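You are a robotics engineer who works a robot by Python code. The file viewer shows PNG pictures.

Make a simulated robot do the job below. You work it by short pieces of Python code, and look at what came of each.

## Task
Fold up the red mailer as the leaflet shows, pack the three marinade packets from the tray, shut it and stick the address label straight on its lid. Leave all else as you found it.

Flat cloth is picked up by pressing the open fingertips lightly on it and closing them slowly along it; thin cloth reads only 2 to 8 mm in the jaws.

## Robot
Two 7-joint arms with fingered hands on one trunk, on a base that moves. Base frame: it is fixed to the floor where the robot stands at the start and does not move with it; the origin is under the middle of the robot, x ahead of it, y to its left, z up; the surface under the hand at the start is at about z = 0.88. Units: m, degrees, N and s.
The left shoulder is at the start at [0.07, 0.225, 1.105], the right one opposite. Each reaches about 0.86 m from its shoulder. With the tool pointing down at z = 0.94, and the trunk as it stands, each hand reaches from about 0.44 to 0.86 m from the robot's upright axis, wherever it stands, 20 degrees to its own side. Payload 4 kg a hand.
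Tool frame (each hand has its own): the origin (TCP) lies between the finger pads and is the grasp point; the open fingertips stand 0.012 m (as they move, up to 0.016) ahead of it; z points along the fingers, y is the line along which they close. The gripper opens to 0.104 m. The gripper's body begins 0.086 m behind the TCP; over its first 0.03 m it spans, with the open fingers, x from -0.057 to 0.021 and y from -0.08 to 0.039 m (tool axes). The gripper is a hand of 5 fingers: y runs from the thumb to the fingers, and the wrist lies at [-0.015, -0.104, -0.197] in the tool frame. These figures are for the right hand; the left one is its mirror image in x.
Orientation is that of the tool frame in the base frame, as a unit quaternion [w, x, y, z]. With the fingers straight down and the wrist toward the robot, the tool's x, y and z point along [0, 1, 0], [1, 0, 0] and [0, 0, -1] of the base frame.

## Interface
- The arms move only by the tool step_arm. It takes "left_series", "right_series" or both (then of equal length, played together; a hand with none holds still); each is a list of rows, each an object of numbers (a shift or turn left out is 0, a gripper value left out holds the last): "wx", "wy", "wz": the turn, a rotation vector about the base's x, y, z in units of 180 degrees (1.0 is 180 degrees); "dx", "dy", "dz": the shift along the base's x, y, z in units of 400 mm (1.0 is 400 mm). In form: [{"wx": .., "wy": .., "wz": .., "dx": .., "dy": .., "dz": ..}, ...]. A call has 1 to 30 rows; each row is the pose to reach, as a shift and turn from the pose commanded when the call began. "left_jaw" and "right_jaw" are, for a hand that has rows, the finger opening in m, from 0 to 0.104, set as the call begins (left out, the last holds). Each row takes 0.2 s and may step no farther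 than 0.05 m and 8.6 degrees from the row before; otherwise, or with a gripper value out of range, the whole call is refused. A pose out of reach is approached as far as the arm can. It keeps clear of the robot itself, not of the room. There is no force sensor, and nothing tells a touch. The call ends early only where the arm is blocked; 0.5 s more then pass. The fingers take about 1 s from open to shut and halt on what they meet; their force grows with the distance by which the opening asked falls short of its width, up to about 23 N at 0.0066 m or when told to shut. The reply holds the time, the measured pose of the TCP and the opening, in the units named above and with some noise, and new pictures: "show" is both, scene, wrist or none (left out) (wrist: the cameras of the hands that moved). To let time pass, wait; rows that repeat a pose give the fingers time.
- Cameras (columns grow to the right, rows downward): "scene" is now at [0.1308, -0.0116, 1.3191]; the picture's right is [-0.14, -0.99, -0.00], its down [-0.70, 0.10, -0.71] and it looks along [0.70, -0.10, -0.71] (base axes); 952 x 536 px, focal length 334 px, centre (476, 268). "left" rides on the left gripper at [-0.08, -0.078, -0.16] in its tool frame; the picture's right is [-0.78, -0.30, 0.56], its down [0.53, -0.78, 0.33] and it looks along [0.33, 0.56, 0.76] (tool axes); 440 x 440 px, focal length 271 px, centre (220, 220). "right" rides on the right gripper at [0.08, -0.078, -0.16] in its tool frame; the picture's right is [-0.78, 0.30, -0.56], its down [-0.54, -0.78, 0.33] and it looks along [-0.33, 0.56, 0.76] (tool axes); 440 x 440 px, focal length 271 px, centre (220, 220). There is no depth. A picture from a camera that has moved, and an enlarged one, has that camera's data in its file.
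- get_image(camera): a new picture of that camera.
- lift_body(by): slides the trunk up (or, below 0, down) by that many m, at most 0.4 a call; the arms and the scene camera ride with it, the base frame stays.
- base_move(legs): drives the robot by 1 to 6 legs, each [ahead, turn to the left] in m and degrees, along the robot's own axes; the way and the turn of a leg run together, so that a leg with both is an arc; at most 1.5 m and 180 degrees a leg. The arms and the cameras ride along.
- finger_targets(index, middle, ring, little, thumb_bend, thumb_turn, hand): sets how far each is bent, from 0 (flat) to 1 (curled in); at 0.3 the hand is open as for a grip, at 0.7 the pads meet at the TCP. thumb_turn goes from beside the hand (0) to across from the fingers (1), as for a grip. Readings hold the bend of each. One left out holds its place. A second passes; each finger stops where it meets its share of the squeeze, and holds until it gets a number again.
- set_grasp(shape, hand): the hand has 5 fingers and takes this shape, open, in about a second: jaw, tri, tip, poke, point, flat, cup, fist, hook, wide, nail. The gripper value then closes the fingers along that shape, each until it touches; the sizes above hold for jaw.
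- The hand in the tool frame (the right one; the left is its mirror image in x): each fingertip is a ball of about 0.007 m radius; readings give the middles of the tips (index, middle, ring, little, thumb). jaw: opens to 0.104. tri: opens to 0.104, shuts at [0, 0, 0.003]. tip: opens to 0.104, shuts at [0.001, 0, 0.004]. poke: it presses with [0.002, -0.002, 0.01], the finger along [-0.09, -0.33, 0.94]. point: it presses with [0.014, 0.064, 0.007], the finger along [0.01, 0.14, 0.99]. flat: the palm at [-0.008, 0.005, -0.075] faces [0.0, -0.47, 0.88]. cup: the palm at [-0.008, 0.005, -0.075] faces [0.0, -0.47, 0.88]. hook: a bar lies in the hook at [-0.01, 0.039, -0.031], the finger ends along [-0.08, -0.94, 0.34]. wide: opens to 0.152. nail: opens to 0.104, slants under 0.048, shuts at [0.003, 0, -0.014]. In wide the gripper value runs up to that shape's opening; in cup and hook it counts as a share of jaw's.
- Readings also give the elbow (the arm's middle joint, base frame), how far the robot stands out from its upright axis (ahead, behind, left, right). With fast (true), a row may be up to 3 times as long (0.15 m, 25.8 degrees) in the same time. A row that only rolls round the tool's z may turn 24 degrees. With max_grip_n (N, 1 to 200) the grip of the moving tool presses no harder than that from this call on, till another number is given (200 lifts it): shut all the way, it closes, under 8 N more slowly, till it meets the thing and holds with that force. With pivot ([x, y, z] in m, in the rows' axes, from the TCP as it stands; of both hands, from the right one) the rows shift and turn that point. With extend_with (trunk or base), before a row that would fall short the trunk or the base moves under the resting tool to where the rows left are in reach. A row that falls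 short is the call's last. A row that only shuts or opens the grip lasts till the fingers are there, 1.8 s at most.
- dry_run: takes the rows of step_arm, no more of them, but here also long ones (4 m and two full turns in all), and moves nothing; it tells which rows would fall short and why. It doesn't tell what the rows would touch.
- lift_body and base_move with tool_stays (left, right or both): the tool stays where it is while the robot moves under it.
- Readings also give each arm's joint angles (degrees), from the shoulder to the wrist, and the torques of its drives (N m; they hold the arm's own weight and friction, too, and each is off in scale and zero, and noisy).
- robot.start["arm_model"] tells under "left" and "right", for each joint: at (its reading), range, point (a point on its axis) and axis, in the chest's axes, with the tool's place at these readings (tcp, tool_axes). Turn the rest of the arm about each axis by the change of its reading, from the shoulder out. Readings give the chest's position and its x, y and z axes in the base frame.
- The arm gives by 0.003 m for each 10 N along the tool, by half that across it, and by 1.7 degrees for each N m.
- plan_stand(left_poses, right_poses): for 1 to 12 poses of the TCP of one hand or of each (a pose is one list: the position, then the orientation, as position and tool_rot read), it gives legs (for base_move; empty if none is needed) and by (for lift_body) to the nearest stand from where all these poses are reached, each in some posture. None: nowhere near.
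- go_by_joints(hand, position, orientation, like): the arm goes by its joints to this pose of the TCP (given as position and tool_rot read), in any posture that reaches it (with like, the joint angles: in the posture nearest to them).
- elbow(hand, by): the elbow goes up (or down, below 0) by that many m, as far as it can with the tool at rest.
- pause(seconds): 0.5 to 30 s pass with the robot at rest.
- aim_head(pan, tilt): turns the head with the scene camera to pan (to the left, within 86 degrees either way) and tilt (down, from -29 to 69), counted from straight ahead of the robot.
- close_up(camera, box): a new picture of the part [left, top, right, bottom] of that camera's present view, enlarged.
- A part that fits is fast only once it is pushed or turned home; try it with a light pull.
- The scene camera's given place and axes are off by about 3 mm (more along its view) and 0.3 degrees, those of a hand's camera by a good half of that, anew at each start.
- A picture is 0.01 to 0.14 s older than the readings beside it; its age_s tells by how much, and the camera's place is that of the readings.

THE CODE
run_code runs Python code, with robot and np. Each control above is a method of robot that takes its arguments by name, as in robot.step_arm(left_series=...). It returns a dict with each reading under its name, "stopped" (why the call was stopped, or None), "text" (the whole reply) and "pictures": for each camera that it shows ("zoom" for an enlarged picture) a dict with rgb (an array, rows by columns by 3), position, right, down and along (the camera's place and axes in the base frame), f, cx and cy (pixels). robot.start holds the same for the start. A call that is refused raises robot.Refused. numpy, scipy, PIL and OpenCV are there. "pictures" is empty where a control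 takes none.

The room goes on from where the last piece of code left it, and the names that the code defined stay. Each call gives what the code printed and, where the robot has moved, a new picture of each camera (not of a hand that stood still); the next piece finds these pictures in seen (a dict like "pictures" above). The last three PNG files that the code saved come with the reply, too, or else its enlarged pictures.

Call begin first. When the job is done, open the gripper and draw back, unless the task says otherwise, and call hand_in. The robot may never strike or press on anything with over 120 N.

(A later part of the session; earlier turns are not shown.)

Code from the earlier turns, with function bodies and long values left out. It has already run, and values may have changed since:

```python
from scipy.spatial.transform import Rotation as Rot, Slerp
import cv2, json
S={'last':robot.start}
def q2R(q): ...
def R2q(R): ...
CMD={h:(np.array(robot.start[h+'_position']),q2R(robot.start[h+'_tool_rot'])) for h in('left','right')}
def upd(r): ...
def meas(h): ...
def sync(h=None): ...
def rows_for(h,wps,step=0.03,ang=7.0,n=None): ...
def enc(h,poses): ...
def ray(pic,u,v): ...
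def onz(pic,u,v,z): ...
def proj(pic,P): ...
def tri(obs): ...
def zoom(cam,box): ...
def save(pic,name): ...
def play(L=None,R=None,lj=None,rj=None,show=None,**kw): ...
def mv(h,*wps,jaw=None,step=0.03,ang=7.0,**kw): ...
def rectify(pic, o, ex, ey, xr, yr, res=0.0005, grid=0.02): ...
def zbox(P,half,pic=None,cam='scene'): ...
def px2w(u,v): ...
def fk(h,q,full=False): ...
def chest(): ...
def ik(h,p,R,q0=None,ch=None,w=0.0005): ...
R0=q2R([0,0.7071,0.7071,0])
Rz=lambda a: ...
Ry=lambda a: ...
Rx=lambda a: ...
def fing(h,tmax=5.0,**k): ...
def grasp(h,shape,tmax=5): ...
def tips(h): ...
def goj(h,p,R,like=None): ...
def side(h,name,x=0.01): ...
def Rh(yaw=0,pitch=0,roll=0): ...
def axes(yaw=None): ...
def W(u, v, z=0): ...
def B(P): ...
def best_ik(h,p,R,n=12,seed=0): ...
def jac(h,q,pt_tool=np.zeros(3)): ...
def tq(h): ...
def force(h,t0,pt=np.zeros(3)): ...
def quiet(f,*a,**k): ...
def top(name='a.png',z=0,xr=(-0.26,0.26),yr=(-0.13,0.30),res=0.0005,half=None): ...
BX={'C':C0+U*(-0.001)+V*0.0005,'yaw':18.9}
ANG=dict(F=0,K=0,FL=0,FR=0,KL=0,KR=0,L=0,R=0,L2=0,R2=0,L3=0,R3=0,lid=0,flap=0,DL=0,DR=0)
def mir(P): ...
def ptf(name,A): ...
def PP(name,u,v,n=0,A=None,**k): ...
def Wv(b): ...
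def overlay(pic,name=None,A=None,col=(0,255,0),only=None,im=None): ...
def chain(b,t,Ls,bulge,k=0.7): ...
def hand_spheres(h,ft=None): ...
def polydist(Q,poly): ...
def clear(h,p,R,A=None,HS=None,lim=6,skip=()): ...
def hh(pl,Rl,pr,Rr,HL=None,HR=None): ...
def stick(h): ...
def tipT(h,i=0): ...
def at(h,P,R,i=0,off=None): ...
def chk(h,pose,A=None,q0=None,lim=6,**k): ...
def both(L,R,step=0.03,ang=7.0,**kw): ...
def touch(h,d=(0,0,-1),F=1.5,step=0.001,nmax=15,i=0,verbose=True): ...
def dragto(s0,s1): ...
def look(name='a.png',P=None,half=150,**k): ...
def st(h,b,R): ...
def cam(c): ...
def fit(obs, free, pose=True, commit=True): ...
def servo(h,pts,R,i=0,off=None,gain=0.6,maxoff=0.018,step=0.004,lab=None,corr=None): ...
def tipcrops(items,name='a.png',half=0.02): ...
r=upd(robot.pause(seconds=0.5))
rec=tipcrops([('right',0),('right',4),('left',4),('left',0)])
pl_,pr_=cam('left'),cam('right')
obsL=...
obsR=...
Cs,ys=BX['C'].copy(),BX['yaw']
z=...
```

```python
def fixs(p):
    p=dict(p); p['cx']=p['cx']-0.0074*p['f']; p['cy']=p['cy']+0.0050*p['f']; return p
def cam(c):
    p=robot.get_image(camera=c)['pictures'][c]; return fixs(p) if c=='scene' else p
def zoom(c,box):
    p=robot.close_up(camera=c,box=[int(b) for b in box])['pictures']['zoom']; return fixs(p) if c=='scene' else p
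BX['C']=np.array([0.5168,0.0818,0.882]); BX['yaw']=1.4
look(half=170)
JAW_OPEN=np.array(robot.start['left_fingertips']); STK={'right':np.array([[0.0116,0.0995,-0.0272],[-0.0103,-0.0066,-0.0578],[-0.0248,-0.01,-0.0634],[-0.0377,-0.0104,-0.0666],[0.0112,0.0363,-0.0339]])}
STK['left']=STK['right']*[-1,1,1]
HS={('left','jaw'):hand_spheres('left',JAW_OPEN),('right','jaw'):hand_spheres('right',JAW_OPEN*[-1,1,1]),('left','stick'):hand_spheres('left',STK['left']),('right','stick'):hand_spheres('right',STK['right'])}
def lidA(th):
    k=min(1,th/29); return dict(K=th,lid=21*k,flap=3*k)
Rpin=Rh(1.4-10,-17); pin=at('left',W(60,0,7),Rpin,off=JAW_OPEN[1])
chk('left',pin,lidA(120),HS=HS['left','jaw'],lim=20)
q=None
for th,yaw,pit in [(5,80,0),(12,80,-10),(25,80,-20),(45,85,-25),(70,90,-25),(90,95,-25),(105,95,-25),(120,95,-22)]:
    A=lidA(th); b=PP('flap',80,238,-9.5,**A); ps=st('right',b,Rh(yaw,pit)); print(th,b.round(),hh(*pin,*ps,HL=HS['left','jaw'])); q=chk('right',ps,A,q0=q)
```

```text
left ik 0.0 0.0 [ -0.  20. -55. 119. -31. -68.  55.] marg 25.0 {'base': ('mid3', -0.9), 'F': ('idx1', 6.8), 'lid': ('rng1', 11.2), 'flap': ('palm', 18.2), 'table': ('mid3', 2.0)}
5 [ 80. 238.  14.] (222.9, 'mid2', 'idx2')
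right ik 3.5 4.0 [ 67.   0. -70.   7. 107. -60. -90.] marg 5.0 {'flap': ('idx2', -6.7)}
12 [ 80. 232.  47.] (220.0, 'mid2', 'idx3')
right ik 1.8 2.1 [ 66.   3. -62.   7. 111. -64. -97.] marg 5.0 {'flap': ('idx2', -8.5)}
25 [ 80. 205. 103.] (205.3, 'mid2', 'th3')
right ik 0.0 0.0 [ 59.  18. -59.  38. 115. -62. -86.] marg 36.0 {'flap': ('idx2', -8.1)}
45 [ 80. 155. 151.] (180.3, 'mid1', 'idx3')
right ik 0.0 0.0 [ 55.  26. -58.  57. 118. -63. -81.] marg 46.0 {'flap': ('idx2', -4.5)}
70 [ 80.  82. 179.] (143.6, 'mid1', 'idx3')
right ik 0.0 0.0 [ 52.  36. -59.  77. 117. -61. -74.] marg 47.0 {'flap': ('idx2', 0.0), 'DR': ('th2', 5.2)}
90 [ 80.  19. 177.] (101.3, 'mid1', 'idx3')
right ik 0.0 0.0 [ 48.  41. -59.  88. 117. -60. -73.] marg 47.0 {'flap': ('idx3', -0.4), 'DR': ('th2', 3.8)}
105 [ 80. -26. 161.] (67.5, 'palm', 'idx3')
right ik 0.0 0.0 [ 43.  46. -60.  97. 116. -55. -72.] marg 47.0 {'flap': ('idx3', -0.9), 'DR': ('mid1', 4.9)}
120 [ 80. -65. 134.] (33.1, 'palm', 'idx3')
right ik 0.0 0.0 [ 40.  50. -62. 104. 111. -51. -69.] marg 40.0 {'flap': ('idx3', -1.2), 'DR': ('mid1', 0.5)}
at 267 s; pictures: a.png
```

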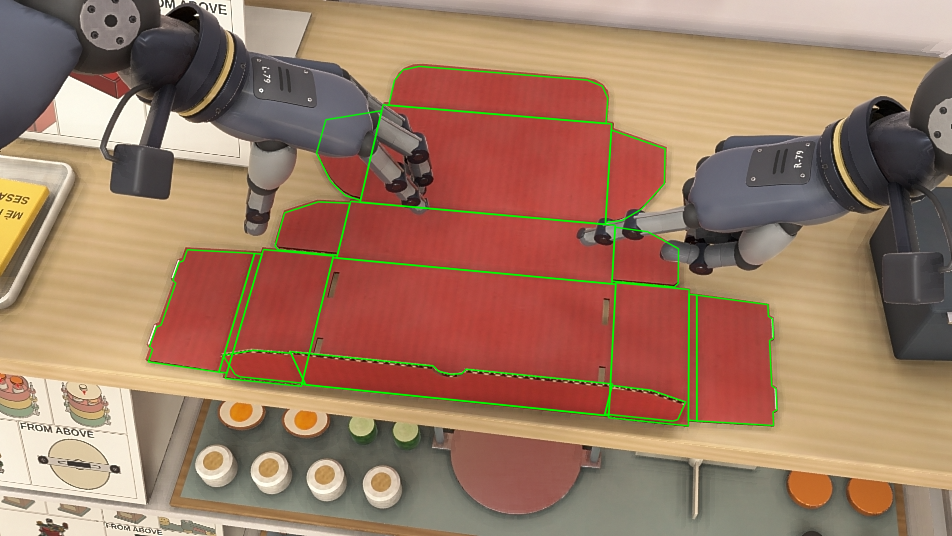

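```python
both((W(-30,-40,170),Rh(-20,0)),st('right',(170,150,170),Rh(75,-5)),step=0.025)
r=upd(robot.lift_body(by=-0.06)); r=upd(robot.pause(seconds=0.5)); sync()
Rg=Rh(1.4,-2)
chk('left',(W(35,-58,30),Rg)); chk('right',st('right',(80,240,30),Rh(78,-8)))
mv('left',(W(35,-60,100),Rg),jaw=0.05,step=0.02)
mv('left',(W(35,-58,30),Rg),step=0.01)
r=mv('left',CMD['left'][0],jaw=0.0); r=upd(robot.pause(seconds=0.5)); print(r['left_grip_width'],B(tips('left')))
r=upd(robot.aim_head(pan=5,tilt=56))
look(half=170);
```

```text
left: at [0.4751 0.1084 1.0523] err(mm) [-1.  -2.4  0.3] ang 0.5 w 0.0976 t 271.3
right: at [ 0.659  -0.1838  1.0148] err(mm) [ 1.9 -2.9 -1.4] ang 0.1 w 0.0459 t 271.3
left ik 0.0 0.0 [  31.   24.  -66.  130.    2. -106.   70.] marg 9.0 {}
right ik 0.0 0.0 [ 67.   9. -64.  21. 107. -65. -83.] marg 19.0 {}
left: at [0.4576 0.0445 0.98  ] err(mm) [-0.1 -0.8 -2. ] ang 0.5 w 0.047 t 275.2
left: at [0.459  0.0441 0.911 ] err(mm) [-0.7 -1.3 -1. ] ang 0.4 w 0.0493 t 277.2
left: at [0.4588 0.044  0.9112] err(mm) [-0.9 -1.4 -0.8] ang 0.4 w 0.0 t 279.7
0.0 [[ 43.1 -54.6  26. ]
 [ 24.9 -55.8  26.2]
 [  9.3 -56.4  28.3]
 [ -6.3 -57.7  40.9]
 [ 37.2 -66.1  25.9]]
at 281 s; pictures: scene, right, left, a.png
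```

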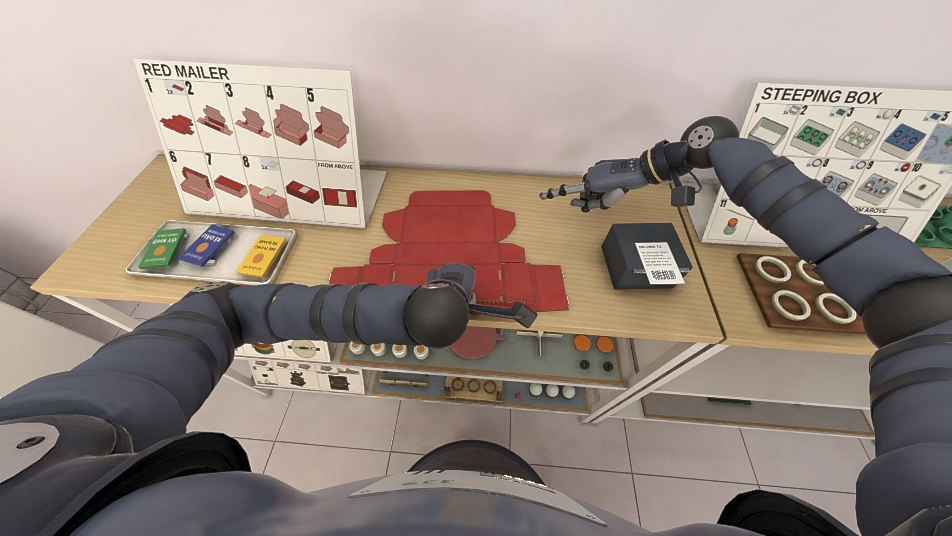

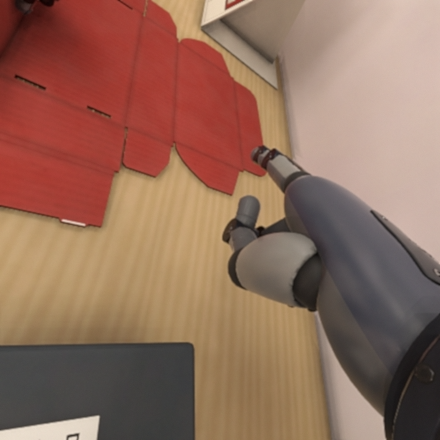

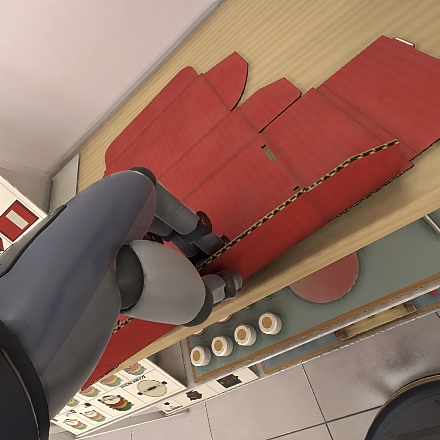

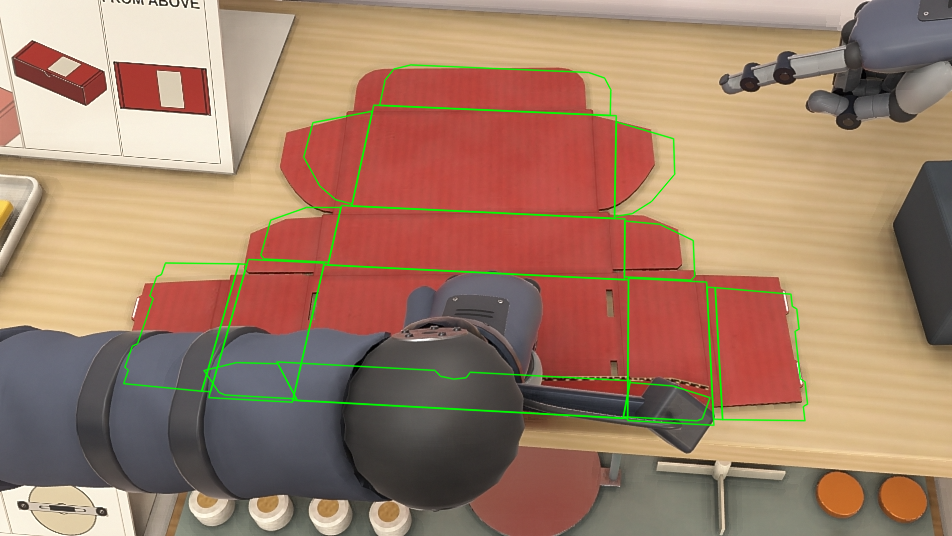

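```python
def rot_about(pose,P,Rd): return (np.array(P)+Rd.apply(pose[0]-np.array(P)),Rd*pose[1])
g0=rot_about(CMD['left'],CMD['left'][0],Rz(-4.5)); mv('left',g0,ang=1.5)
piv=W(35,-60,-3)
wp=[rot_about(g0,piv,Ry(-a)) for a in (6,12,18,24,28)]
print(robot.dry_run(left_series=enc('left',rows_for('left',wp,ang=3)))['text'])
r=mv('left',*wp,ang=3); print(r['left_joint angles'],r['left_fingertips'])
look(half=170);
```

```text
left: at [0.4593 0.0439 0.911 ] err(mm) [-0.4 -1.5 -1. ] ang 0.3 w 0.0 t 282.1
every row is in reach
left fingertips at the last pose, as now bent (base frame): [[0.449, 0.038, 0.906], [0.448, 0.056, 0.907], [0.446, 0.072, 0.909], [0.441, 0.087, 0.92], [0.438, 0.044, 0.901]]
left: at [0.4435 0.0437 0.9086] err(mm) [-0.4 -1.7 -0.5] ang 0.4 w 0.0 t 284.5
[40.2, 29.5, -100.5, 132.5, -33.1, -103.4, 88.5] [[-0.0076, 0.0037, 0.0037], [0.0114, 0.0029, 0.0022], [0.0277, 0.0026, 0.0001], [0.0426, 0.001, -0.0137], [-0.0001, -0.0075, 0.0016]]
at 284 s; pictures: scene, left, a.png
```

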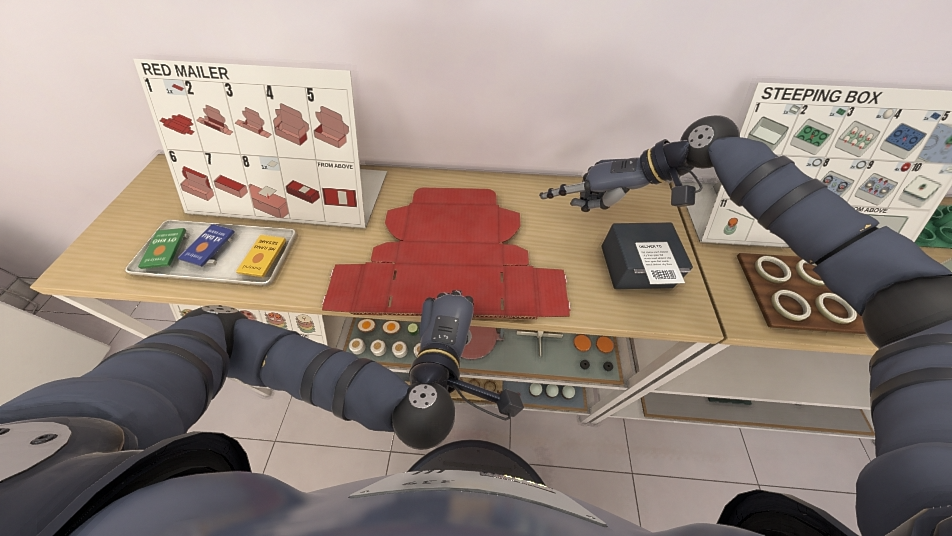

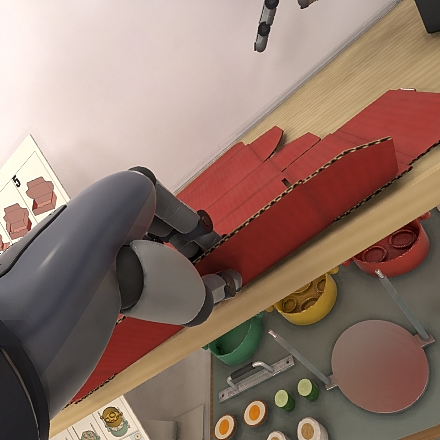

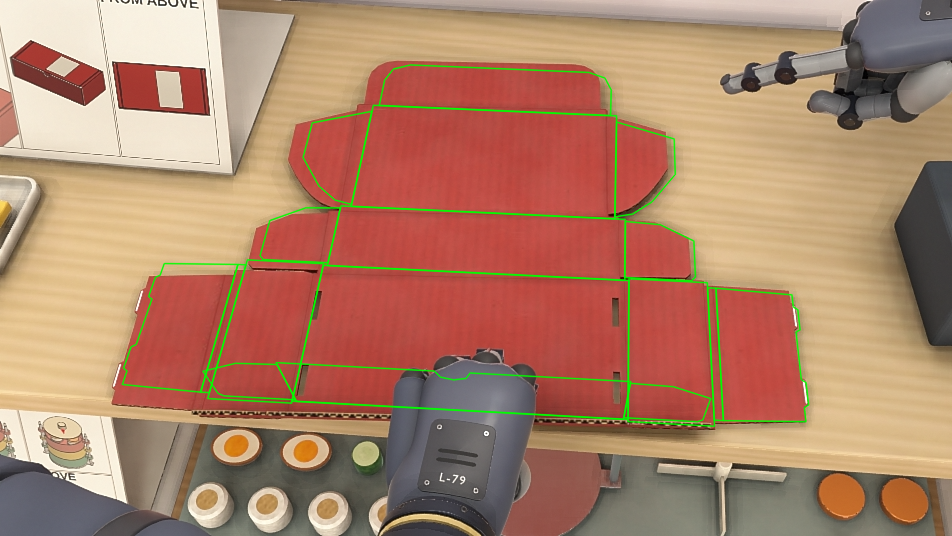

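```python
zs=zbox(W(0,50,20),170); save(zs,'a.png'); zr=zoom('right',[0,0,300,300]); save(zr,'b.png')
```

```text
at 284 s; pictures: a.png, b.png
```

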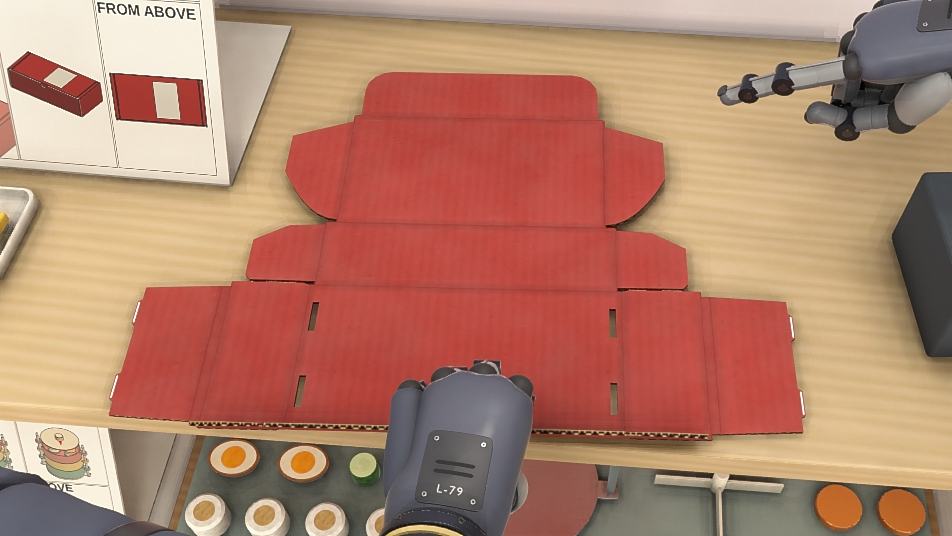

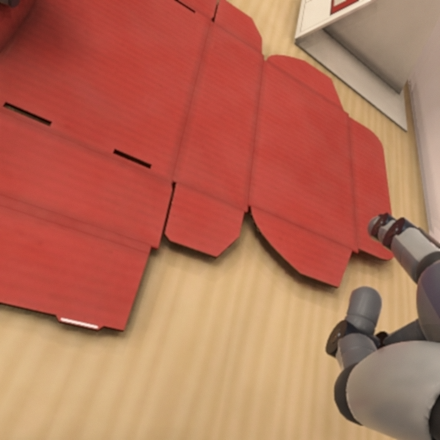

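```python
for nm,a,b in [('slotRB',(612.5,323),(132,159)),('slotRF',(614,399),(27,113)),('lidR corner',(604,121),(355,252)),('lidL corner',(354,116),(349,113)),('dust R tip',(663,143),(339,287)),('back crease R',(617,291),(175,182)),('lid crease L',(336,221),(265,55)),('R3 far',(786,302),(124,329))]:
    P,e=tri([(zs,*a),(zr,*b)]); print(nm,B(P),np.round(np.array(e)*1000,1))
```

```text
slotRB [102.2  26.4   4. ] [0.9 0.9]
slotRF [104.1 -33.5   2.4] [0.8 0.8]
lidR corner [ 92.6 217.7  11.2] [1.3 1.3]
lidL corner [-111.8  211.6   13.1] [3.1 3.1]
dust R tip [140.2 198.   10.6] [2.3 2.3]
back crease R [104.8  55.5   3.6] [1.9 1.9]
lid crease L [-107.3  101.5   13. ] [2.8 2.8]
R3 far [226.4  52.3   3.3] [1. 1.]
at 284 s; pictures: none, as the robot has not moved
```

```python
g1=rot_about(g0,piv,Ry(-32)); g1=(g1[0]+[0,0,0.025],g1[1])
r=mv('left',g1,ang=2,step=0.006); print(r['left_joint angles'])
mv('right',st('right',(135,238,70),Rh(80,-5)),step=0.02)
zs=zbox(W(0,50,20),170); save(zs,'a.png'); zr=zoom('right',[0,0,330,330]); save(zr,'b.png')
```

```text
left: at [0.4402 0.0449 0.9319] err(mm) [-1.7 -0.5 -1.1] ang 0.4 w 0.0 t 285.9
[35.0, 29.7, -96.3, 135.0, -40.1, -103.0, 82.2]
right: at [ 0.7511 -0.1449  0.9143] err(mm) [-1.6 -0.3 -1.9] ang 0.3 w 0.0459 t 287.7
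at 288 s; pictures: scene, right, left, a.png, b.png
```

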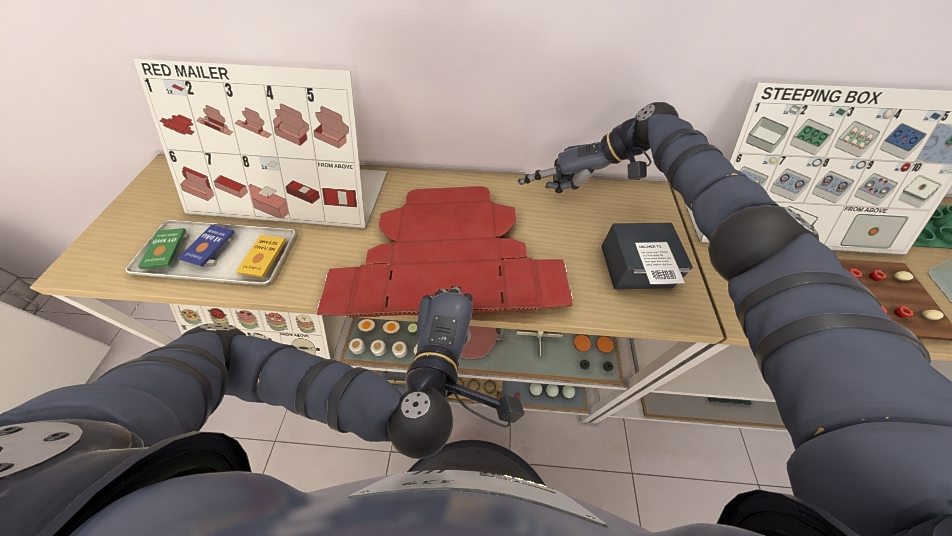

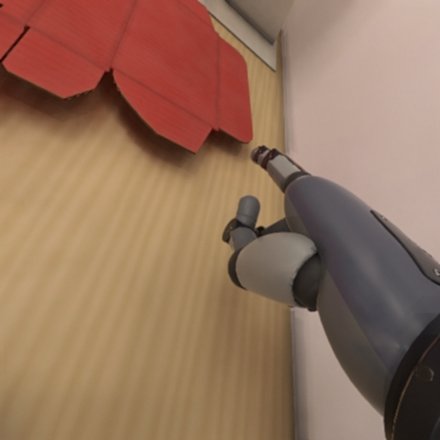

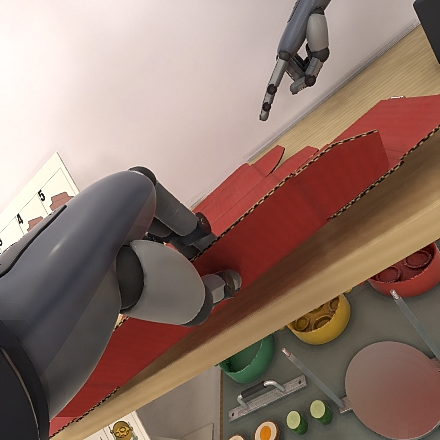

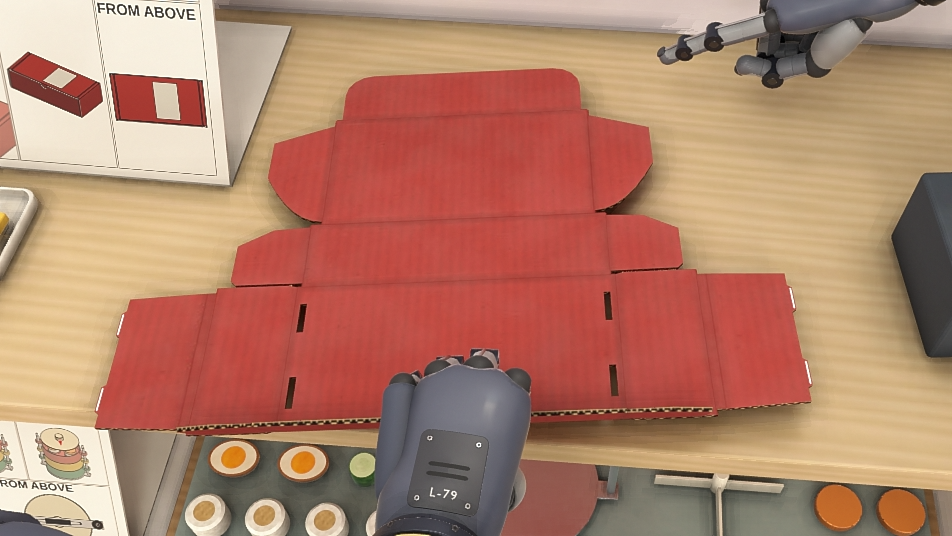

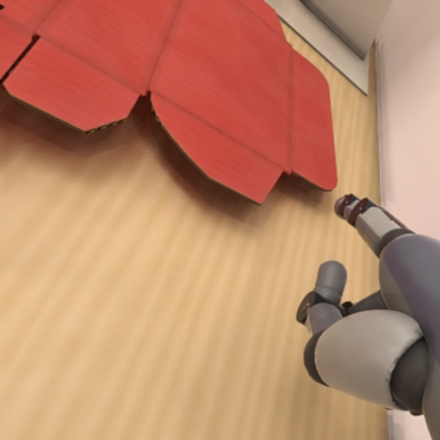

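```python
for nm,a,b in [('lidR corner',(588,110),(290,174)),('lidL corner',(336,121),(290,43)),('dust R tip',(649,127),(260,204)),('back crease R',(611,273),(37,36)),('lid crease R',(599,211),(149,93)),('ear corner',(681,266),(5,88))]:
    P,e=tri([(zs,*a),(zr,*b)]); print(nm,B(P),np.round(np.array(e)*1000,1))
print(B(tips('right')[0]))
```

```text
lidR corner [ 78.8 219.4  22.2] [1.9 1.9]
lidL corner [-124.  200.   16.] [1.1 1.1]
dust R tip [127.5 199.8  24.8] [1.2 1.2]
back crease R [99.5 55.9 23.6] [0.8 0.8]
lid crease R [ 89.6 112.9  23.5] [1.5 1.5]
ear corner [148.4  63.   26.6] [1.2 1.2]
[138.6 234.6  66.4]
at 288 s; pictures: none, as the robot has not moved
```

```python
g2=rot_about(g1,g1[0],Rz(-4)); g2=(g2[0]+[0,0,0.012],g2[1])
r=mv('left',g2,ang=1,step=0.004); print(r['left_joint angles'])
Rr=Rh(80,1); ps=st('right',(125,236,8),Rr); chk('right',ps,lim=15)
mv('right',ps,step=0.01); print(B(tips('right')))
zs=zbox(W(0,50,20),170); save(zs,'a.png'); zr=zoom('right',[0,0,330,330]); save(zr,'b.png')
```

```text
left: at [0.4419 0.0441 0.9442] err(mm) [ 0.  -1.3 -0.8] ang 0.3 w 0.0 t 288.9
[36.6, 32.0, -96.3, 137.8, -38.8, -99.8, 80.9]
right ik 0.0 0.0 [ 72.   5. -66.   8. 103. -71. -89.] marg 6.0 {'table': ('idx3', 2.0)}
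right: at [ 0.748  -0.1363  0.8633] err(mm) [-1.8  1.6 -1.2] ang 0.3 w 0.0459 t 290.6
[[126.9 232.3   5.5]
 [231.  234.8  39.2]
 [237.  248.3  44.9]
 [239.9 260.9  48.2]
 [185.2 221.9  14.5]]
at 291 s; pictures: scene, right, left, a.png, b.png
```

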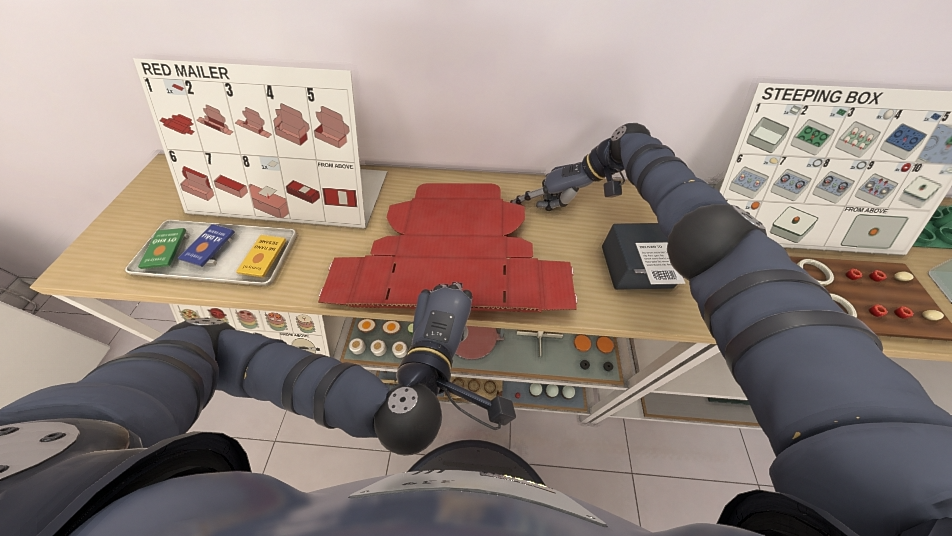

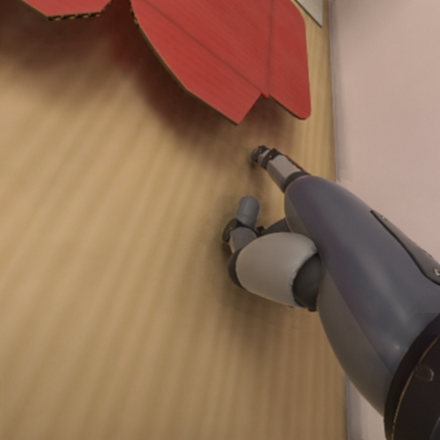

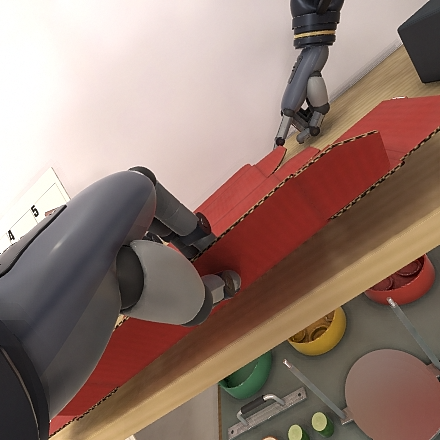

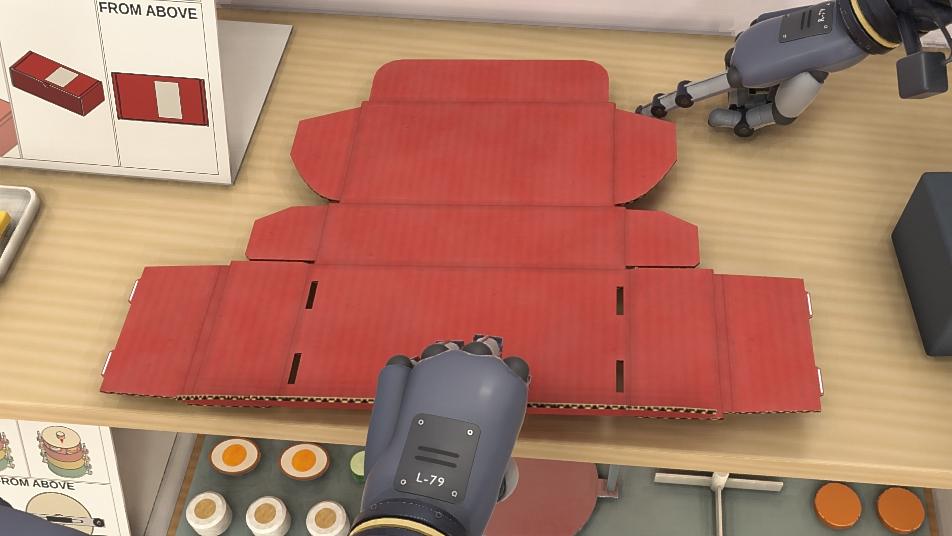

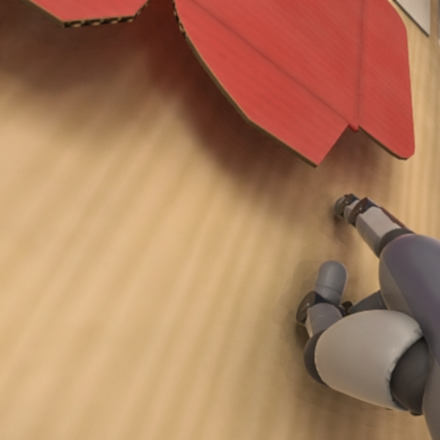

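```python
for nm,a,b in [('lidR corner',(615,103),(357,130)),('dust R tip',(675,123),(316,167))]:
    P,e=tri([(zs,*a),(zr,*b)]); print(nm,B(P),np.round(np.array(e)*1000,1))
mv('right',st('right',(80,238,10),Rh(80,0)),st('right',(68,238,24),Rh(80,-10)),st('right',(66,236,42),Rh(80,-18)),step=0.005,ang=2.5)
g3=rot_about(g0,piv,Ry(-14)); g3=rot_about(g3,g3[0],Rz(-2)); g3=(g3[0]+[0,0,0.002],g3[1])
r=mv('left',g3,ang=2,step=0.004)
zs=zbox(W(0,50,20),170); overlay(zs,'a.png');
```

```text
lidR corner [ 99.5 215.4  33.6] [1.5 1.5]
dust R tip [146.4 193.3  35.1] [0.6 0.6]
right: at [ 0.7495 -0.0799  0.8614] err(mm) [ -1.3 -14.6  -6. ] ang 10.7 w 0.0459 t 293.6
left: at [0.4523 0.0453 0.9133] err(mm) [ 0.7 -0.1 -0.2] ang 0.2 w 0.0 t 296.0
at 296 s; pictures: scene, right, left, a.png
```

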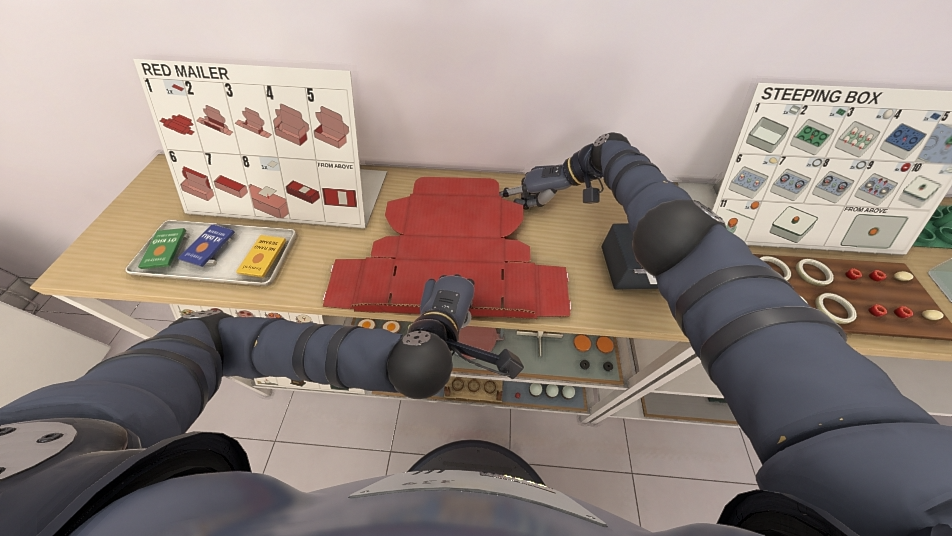

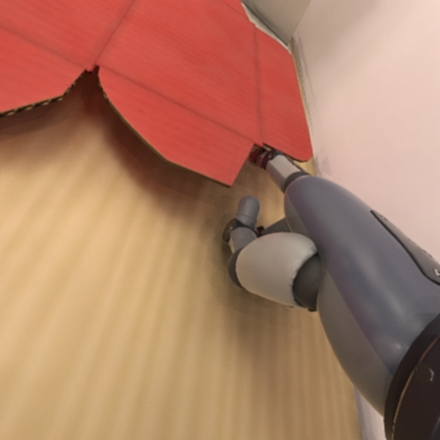

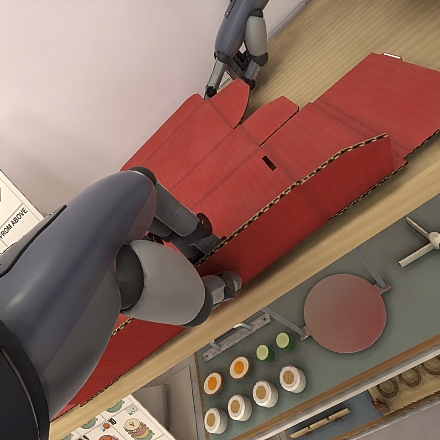

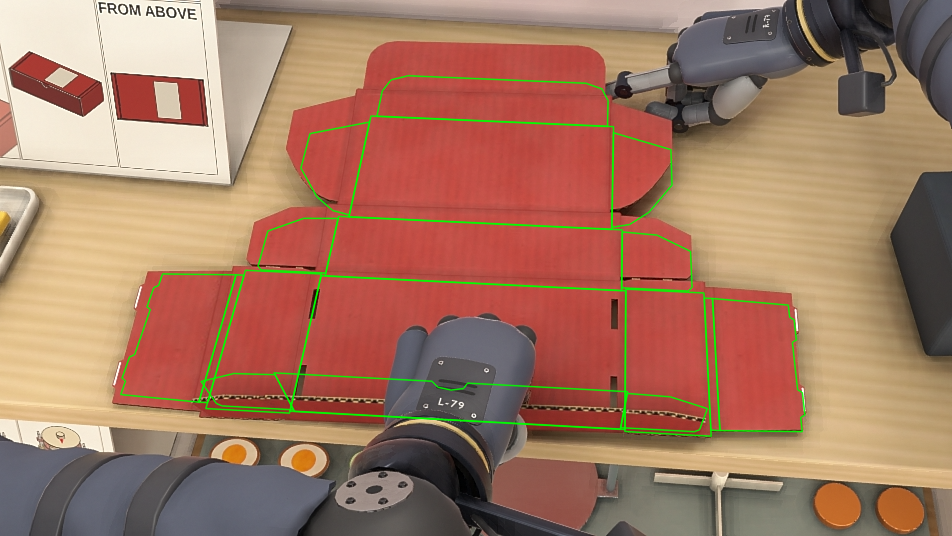

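```python
_play=play
def play(L=None,R=None,lj=None,rj=None,show=None,**kw):
    n=max(len(L) if L else 0,len(R) if R else 0)
    if L: L=L+[L[-1]]*(n-len(L))
    if R: R=R+[R[-1]]*(n-len(R))
    r=None
    for i in range(0,n,30):
        a=dict(kw)
        if L:
            a['left_series']=enc('left',L[i:i+30])
            if lj is not None: a['left_jaw']=lj
        if R:
            a['right_series']=enc('right',R[i:i+30])
            if rj is not None: a['right_jaw']=rj
        r=upd(robot.step_arm(**a))
        if L: CMD['left']=L[i:i+30][-1]
        if R: CMD['right']=R[i:i+30][-1]
        odd=[l for l in r['text'].split('\n') if 'reach' in l or 'short' in l or 'blocked' in l or 'clear' in l]
        if r['stopped'] or odd:
            print('STOPPED/SHORT',odd)
            for h,X in (('left',L),('right',R)):
                if X: sync(h)
            r['stopped']=r['stopped'] or 'short'; break
    for h,X in (('left',L),('right',R)):
        if X:
            p,Rm=meas(h); e=p-X[-1][0]; ea=np.degrees((Rm*X[-1][1].inv()).magnitude())
            print(f"{h}: err(mm) {np.round(e*1000,1)} ang {ea:.1f} w {r[h+'_grip_width']} q {np.round(r[h+'_joint angles']).astype(int)}")
    return r
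sync('right'); print(B(tips('right')[0]),S['last']['right_joint angles'],(CMD['right'][1]*R0.inv()).as_euler('ZYX',degrees=True))
# open the pinch, and go to the pin pose
r=mv('left',CMD['left'][0],jaw=0.104); r=upd(robot.pause(seconds=0.5)); print(B(tips('left')))
zs=zbox(W(0,50,20),170); overlay(zs,'a.png');
```

```text
[ 76.6 235.1  13.1] [70.6, 0.7, -64.5, 5.6, 109.8, -68.1, -92.2] [80.1077 -7.1347  0.0418]
left: err(mm) [ 0.6  0.  -0.1] ang 0.2 w 0.0977 q [ 38  31 -84 135 -12 -99  79]
[[  47.4  -10.9   44.1]
 [  30.5   -6.6   43.6]
 [  13.5   -6.5   48.8]
 [  -1.5  -11.    65.9]
 [  28.6 -121.2   12.9]]
at 302 s; pictures: scene, left, a.png
```

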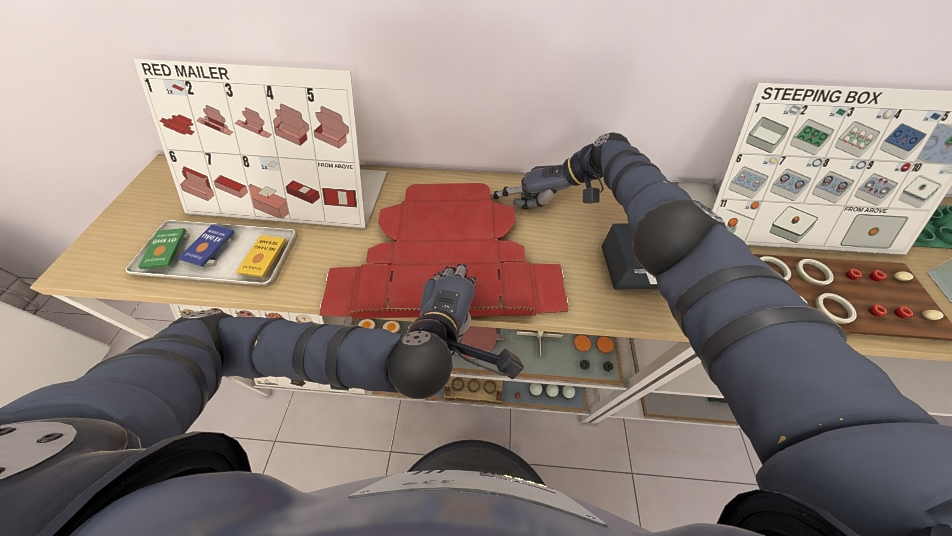

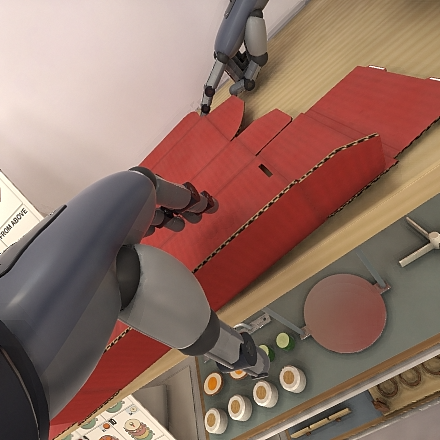

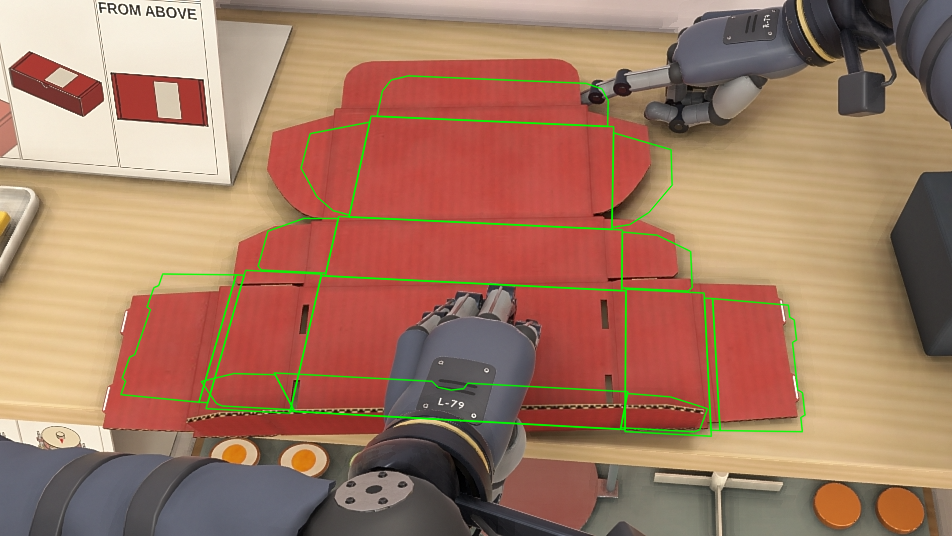

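```python
a0=tips('right')[0]
r=upd(robot.base_move(legs=[[0.0,16]],tool_stays='both')); r=upd(robot.pause(seconds=0.5)); sync()
print(r['robot x, y, heading'],r['left_joint angles'],r['right_joint angles'],tips('right')[0]-a0)
r=upd(robot.aim_head(pan=-11,tilt=56))
zs=zbox(W(0,50,20),170); save(zs,'a.png');
```

```text
[0.0614, 0.002, 0.0] [38.1, 30.7, -84.2, 135.1, -11.6, -99.1, 78.4] [71.0, 0.2, -59.8, 3.8, 105.6, -68.9, -93.2] [0.0005 0.0011 0.0004]
at 307 s; pictures: scene, a.png
```

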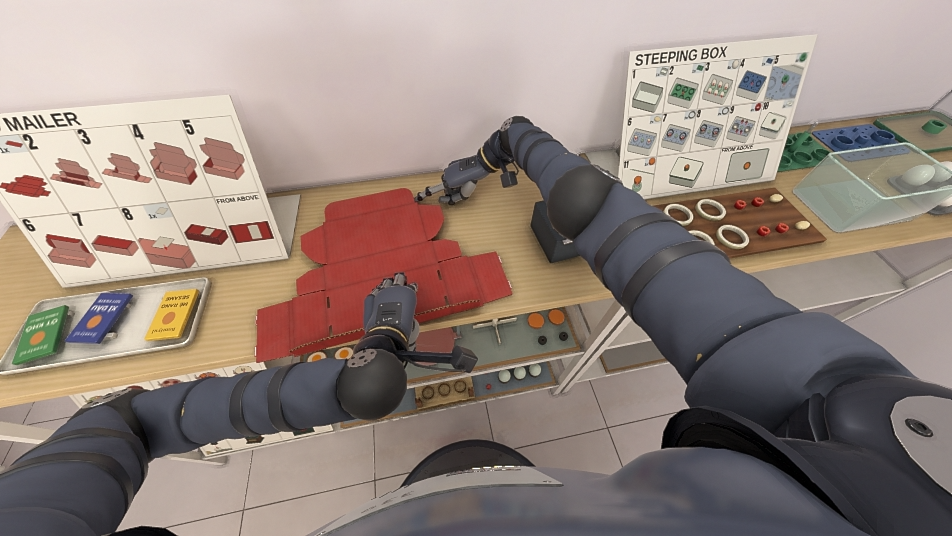

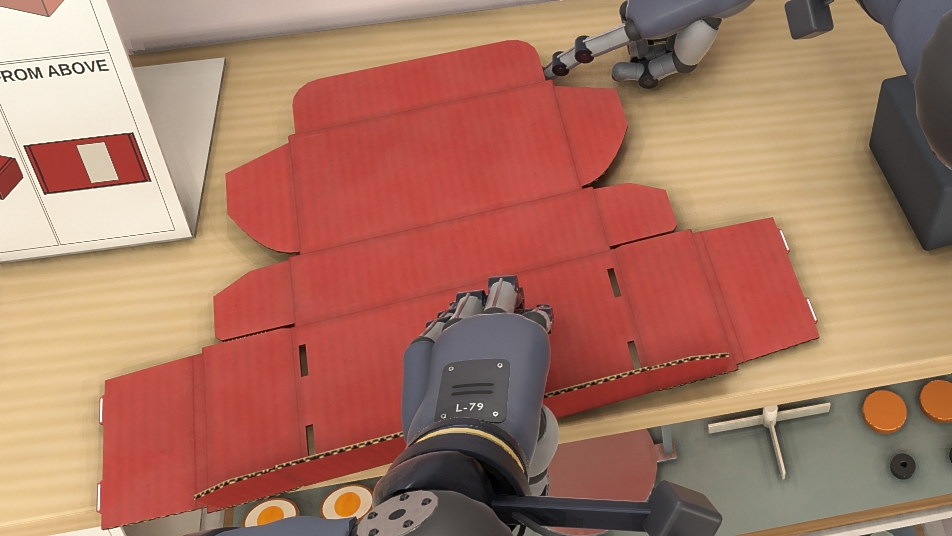

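```python
p,R=CMD['right']
mv('right',p+[-0.004,-0.025,-0.003],p+[-0.01,-0.05,0.0],(p+[-0.06,-0.06,0.14],Rh(65,0)),step=0.008)
mv('left',CMD['left'][0]+[0,0,0.09],step=0.015)
r=upd(robot.base_move(legs=[[0.0,16]],tool_stays='both')); r=upd(robot.pause(seconds=0.5)); sync()
print(r['robot x, y, heading'],r['left_joint angles'],r['right_joint angles'],r['stands out'])
mv('left',(CMD['left'][0]+[0.02,0.17,0.02],Rh(-20,-5)))
zs=zbox(W(0,50,20),170); save(zs,'a.png');
```

```text
right: err(mm) [0.7 0.5 0.5] ang 0.2 w 0.0458 q [ 72  36 -67  76  92 -65 -32]
left: err(mm) [0.1 0.4 0.2] ang 0.2 w 0.0977 q [  45   25  -74  144    0 -114   72]
[0.0658, -0.002, 16.7] [48.9, 12.4, -77.8, 132.7, 3.7, -103.8, 65.8] [64.2, 63.9, -63.1, 92.8, 94.8, -60.0, -26.7] [0.63, 0.27, 0.35, 0.586]
left: err(mm) [-0.7  0.  -0.9] ang 0.4 w 0.0977 q [ 53  47 -56 131  49 -75  37]
at 322 s; pictures: scene, right, left, a.png
```

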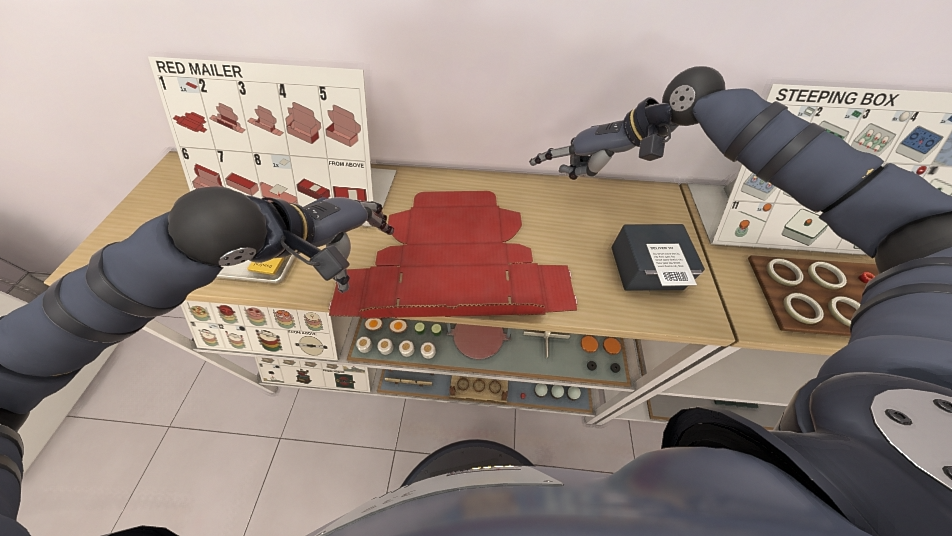

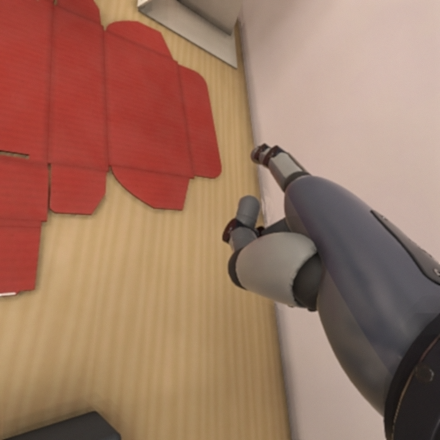

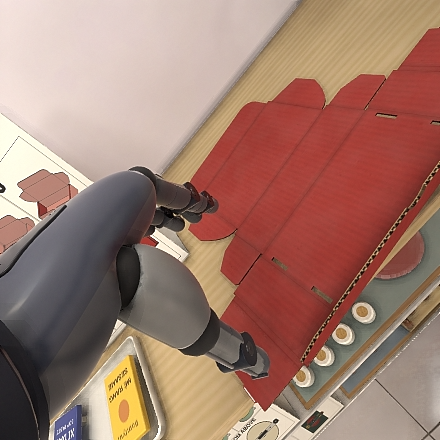

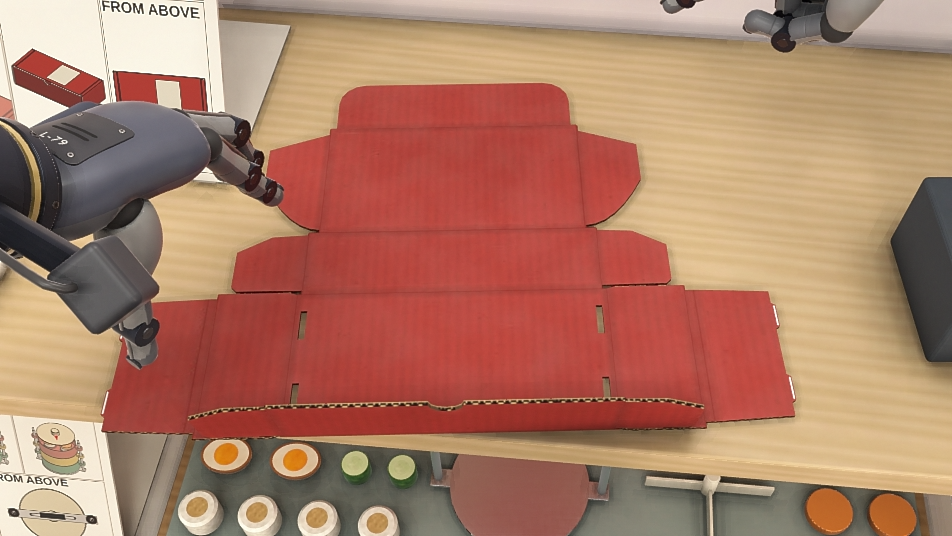

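```python
fit([(zs,'base',-106,29.5,302.5,325),(zs,'base',106,29.5,600.5,319),(zs,'R3',230,-50.5,795,415,0.5),(zs,'lid',101.5,221,576,125,0.5),(zs,'lid',-101.5,221,330,129,0.5),(zs,'F',-109.5,-113,275,407),(zs,'F',109.5,-113,620,401)],['F'])
save(overlay(cam('left')),'b.png')
Cn,yn=BX['C'].copy(),BX['yaw']
BX['C']=np.array([0.512,0.075,0.882]);BX['yaw']=4
for b,yaw,pit in [((125,236,8),82,1),((66,236,42),82,-22)]: chk('right',st('right',b,Rh(yaw,pit)))
BX['C'],BX['yaw']=Cn,yn
```

```text
C [0.5093 0.0895 0.882 ] yaw 7.02 {'F': 81.3} res 8.3
right ik 0.0 0.0 [ 58.  43. -61.  53. 102. -65. -70.] marg 50.0 {'table': ('idx3', 0.8)}
right ik 0.0 0.0 [ 48.  36. -46.  49. 116. -62. -85.] marg 47.0 {'disp': ('cam', 23.8)}
at 324 s; pictures: b.png
```

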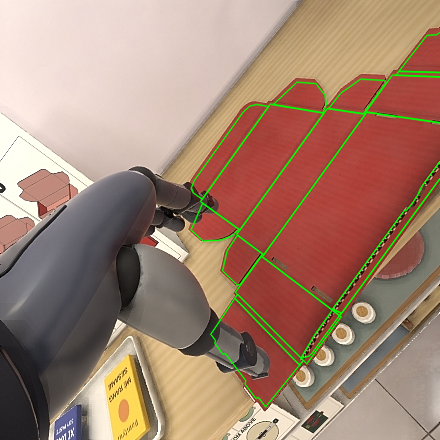

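```python
Rg=Rh(BX['yaw']-4,-9); Pg=Wv(PP('F',35,-86,-1))
mv('left',(Pg+[-0.012,0,0.075],Rg),jaw=0.05,step=0.025)
mv('left',(Pg,Rg),step=0.01)
r=mv('left',CMD['left'][0],jaw=0.0); r=upd(robot.pause(seconds=0.5))
g0=CMD['left']; piv=W(35,-60,-3); old=(BX['C'].copy(),BX['yaw'])
def regrip(g,old,new):
    Rd=Rz(new[1]-old[1]); return (new[0]+Rd.apply(g[0]-old[0]),Rd*g[1])
def tiltpose(g,a,dz=0):
    Uu,Vv=axes(); p,R=rot_about(g,W(35,-60,-3),Rot.from_rotvec(Uu*np.radians(a))); return (p+[0,0,dz],R)
w1=[tiltpose(g0,10,0.002),tiltpose(g0,20,0.006),tiltpose(g0,25,0.03)]
BX['C']=np.array([0.517,0.075,0.882]); BX['yaw']=1.0
g0=regrip(g0,old,(BX['C'],BX['yaw']))
mv('left',*w1,tiltpose(g0,26,0.038),ang=2,step=0.005)
mv('right',st('right',(135,236,70),Rh(82,1)),st('right',(130,236,9),Rh(82,1)),step=0.015)
zs=zbox(W(0,50,20),170); overlay(zs,'a.png'); zr=zoom('right',[0,0,330,330]); save(zr,'b.png')
```

```text
left: err(mm) [-1.5 -1.6 -1.2] ang 0.4 w 0.05 q [  49    9  -79  130    8 -112   73]
left: err(mm) [-0.5  0.5 -0. ] ang 0.2 w 0.05 q [ 45  13 -85 122   1 -99  76]
left: err(mm) [-0.5  0.3  0.4] ang 0.5 w 0.0 q [ 45  13 -85 122   1 -99  76]
left: err(mm) [ 0.1  0.6 -1. ] ang 0.3 w 0.0 q [  46   16 -102  128  -31  -97   82]
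right: err(mm) [-2.9  0.3 -0.3] ang 0.2 w 0.0458 q [ 57  45 -61  54 103 -66 -71]
at 341 s; pictures: scene, right, left, a.png, b.png
```

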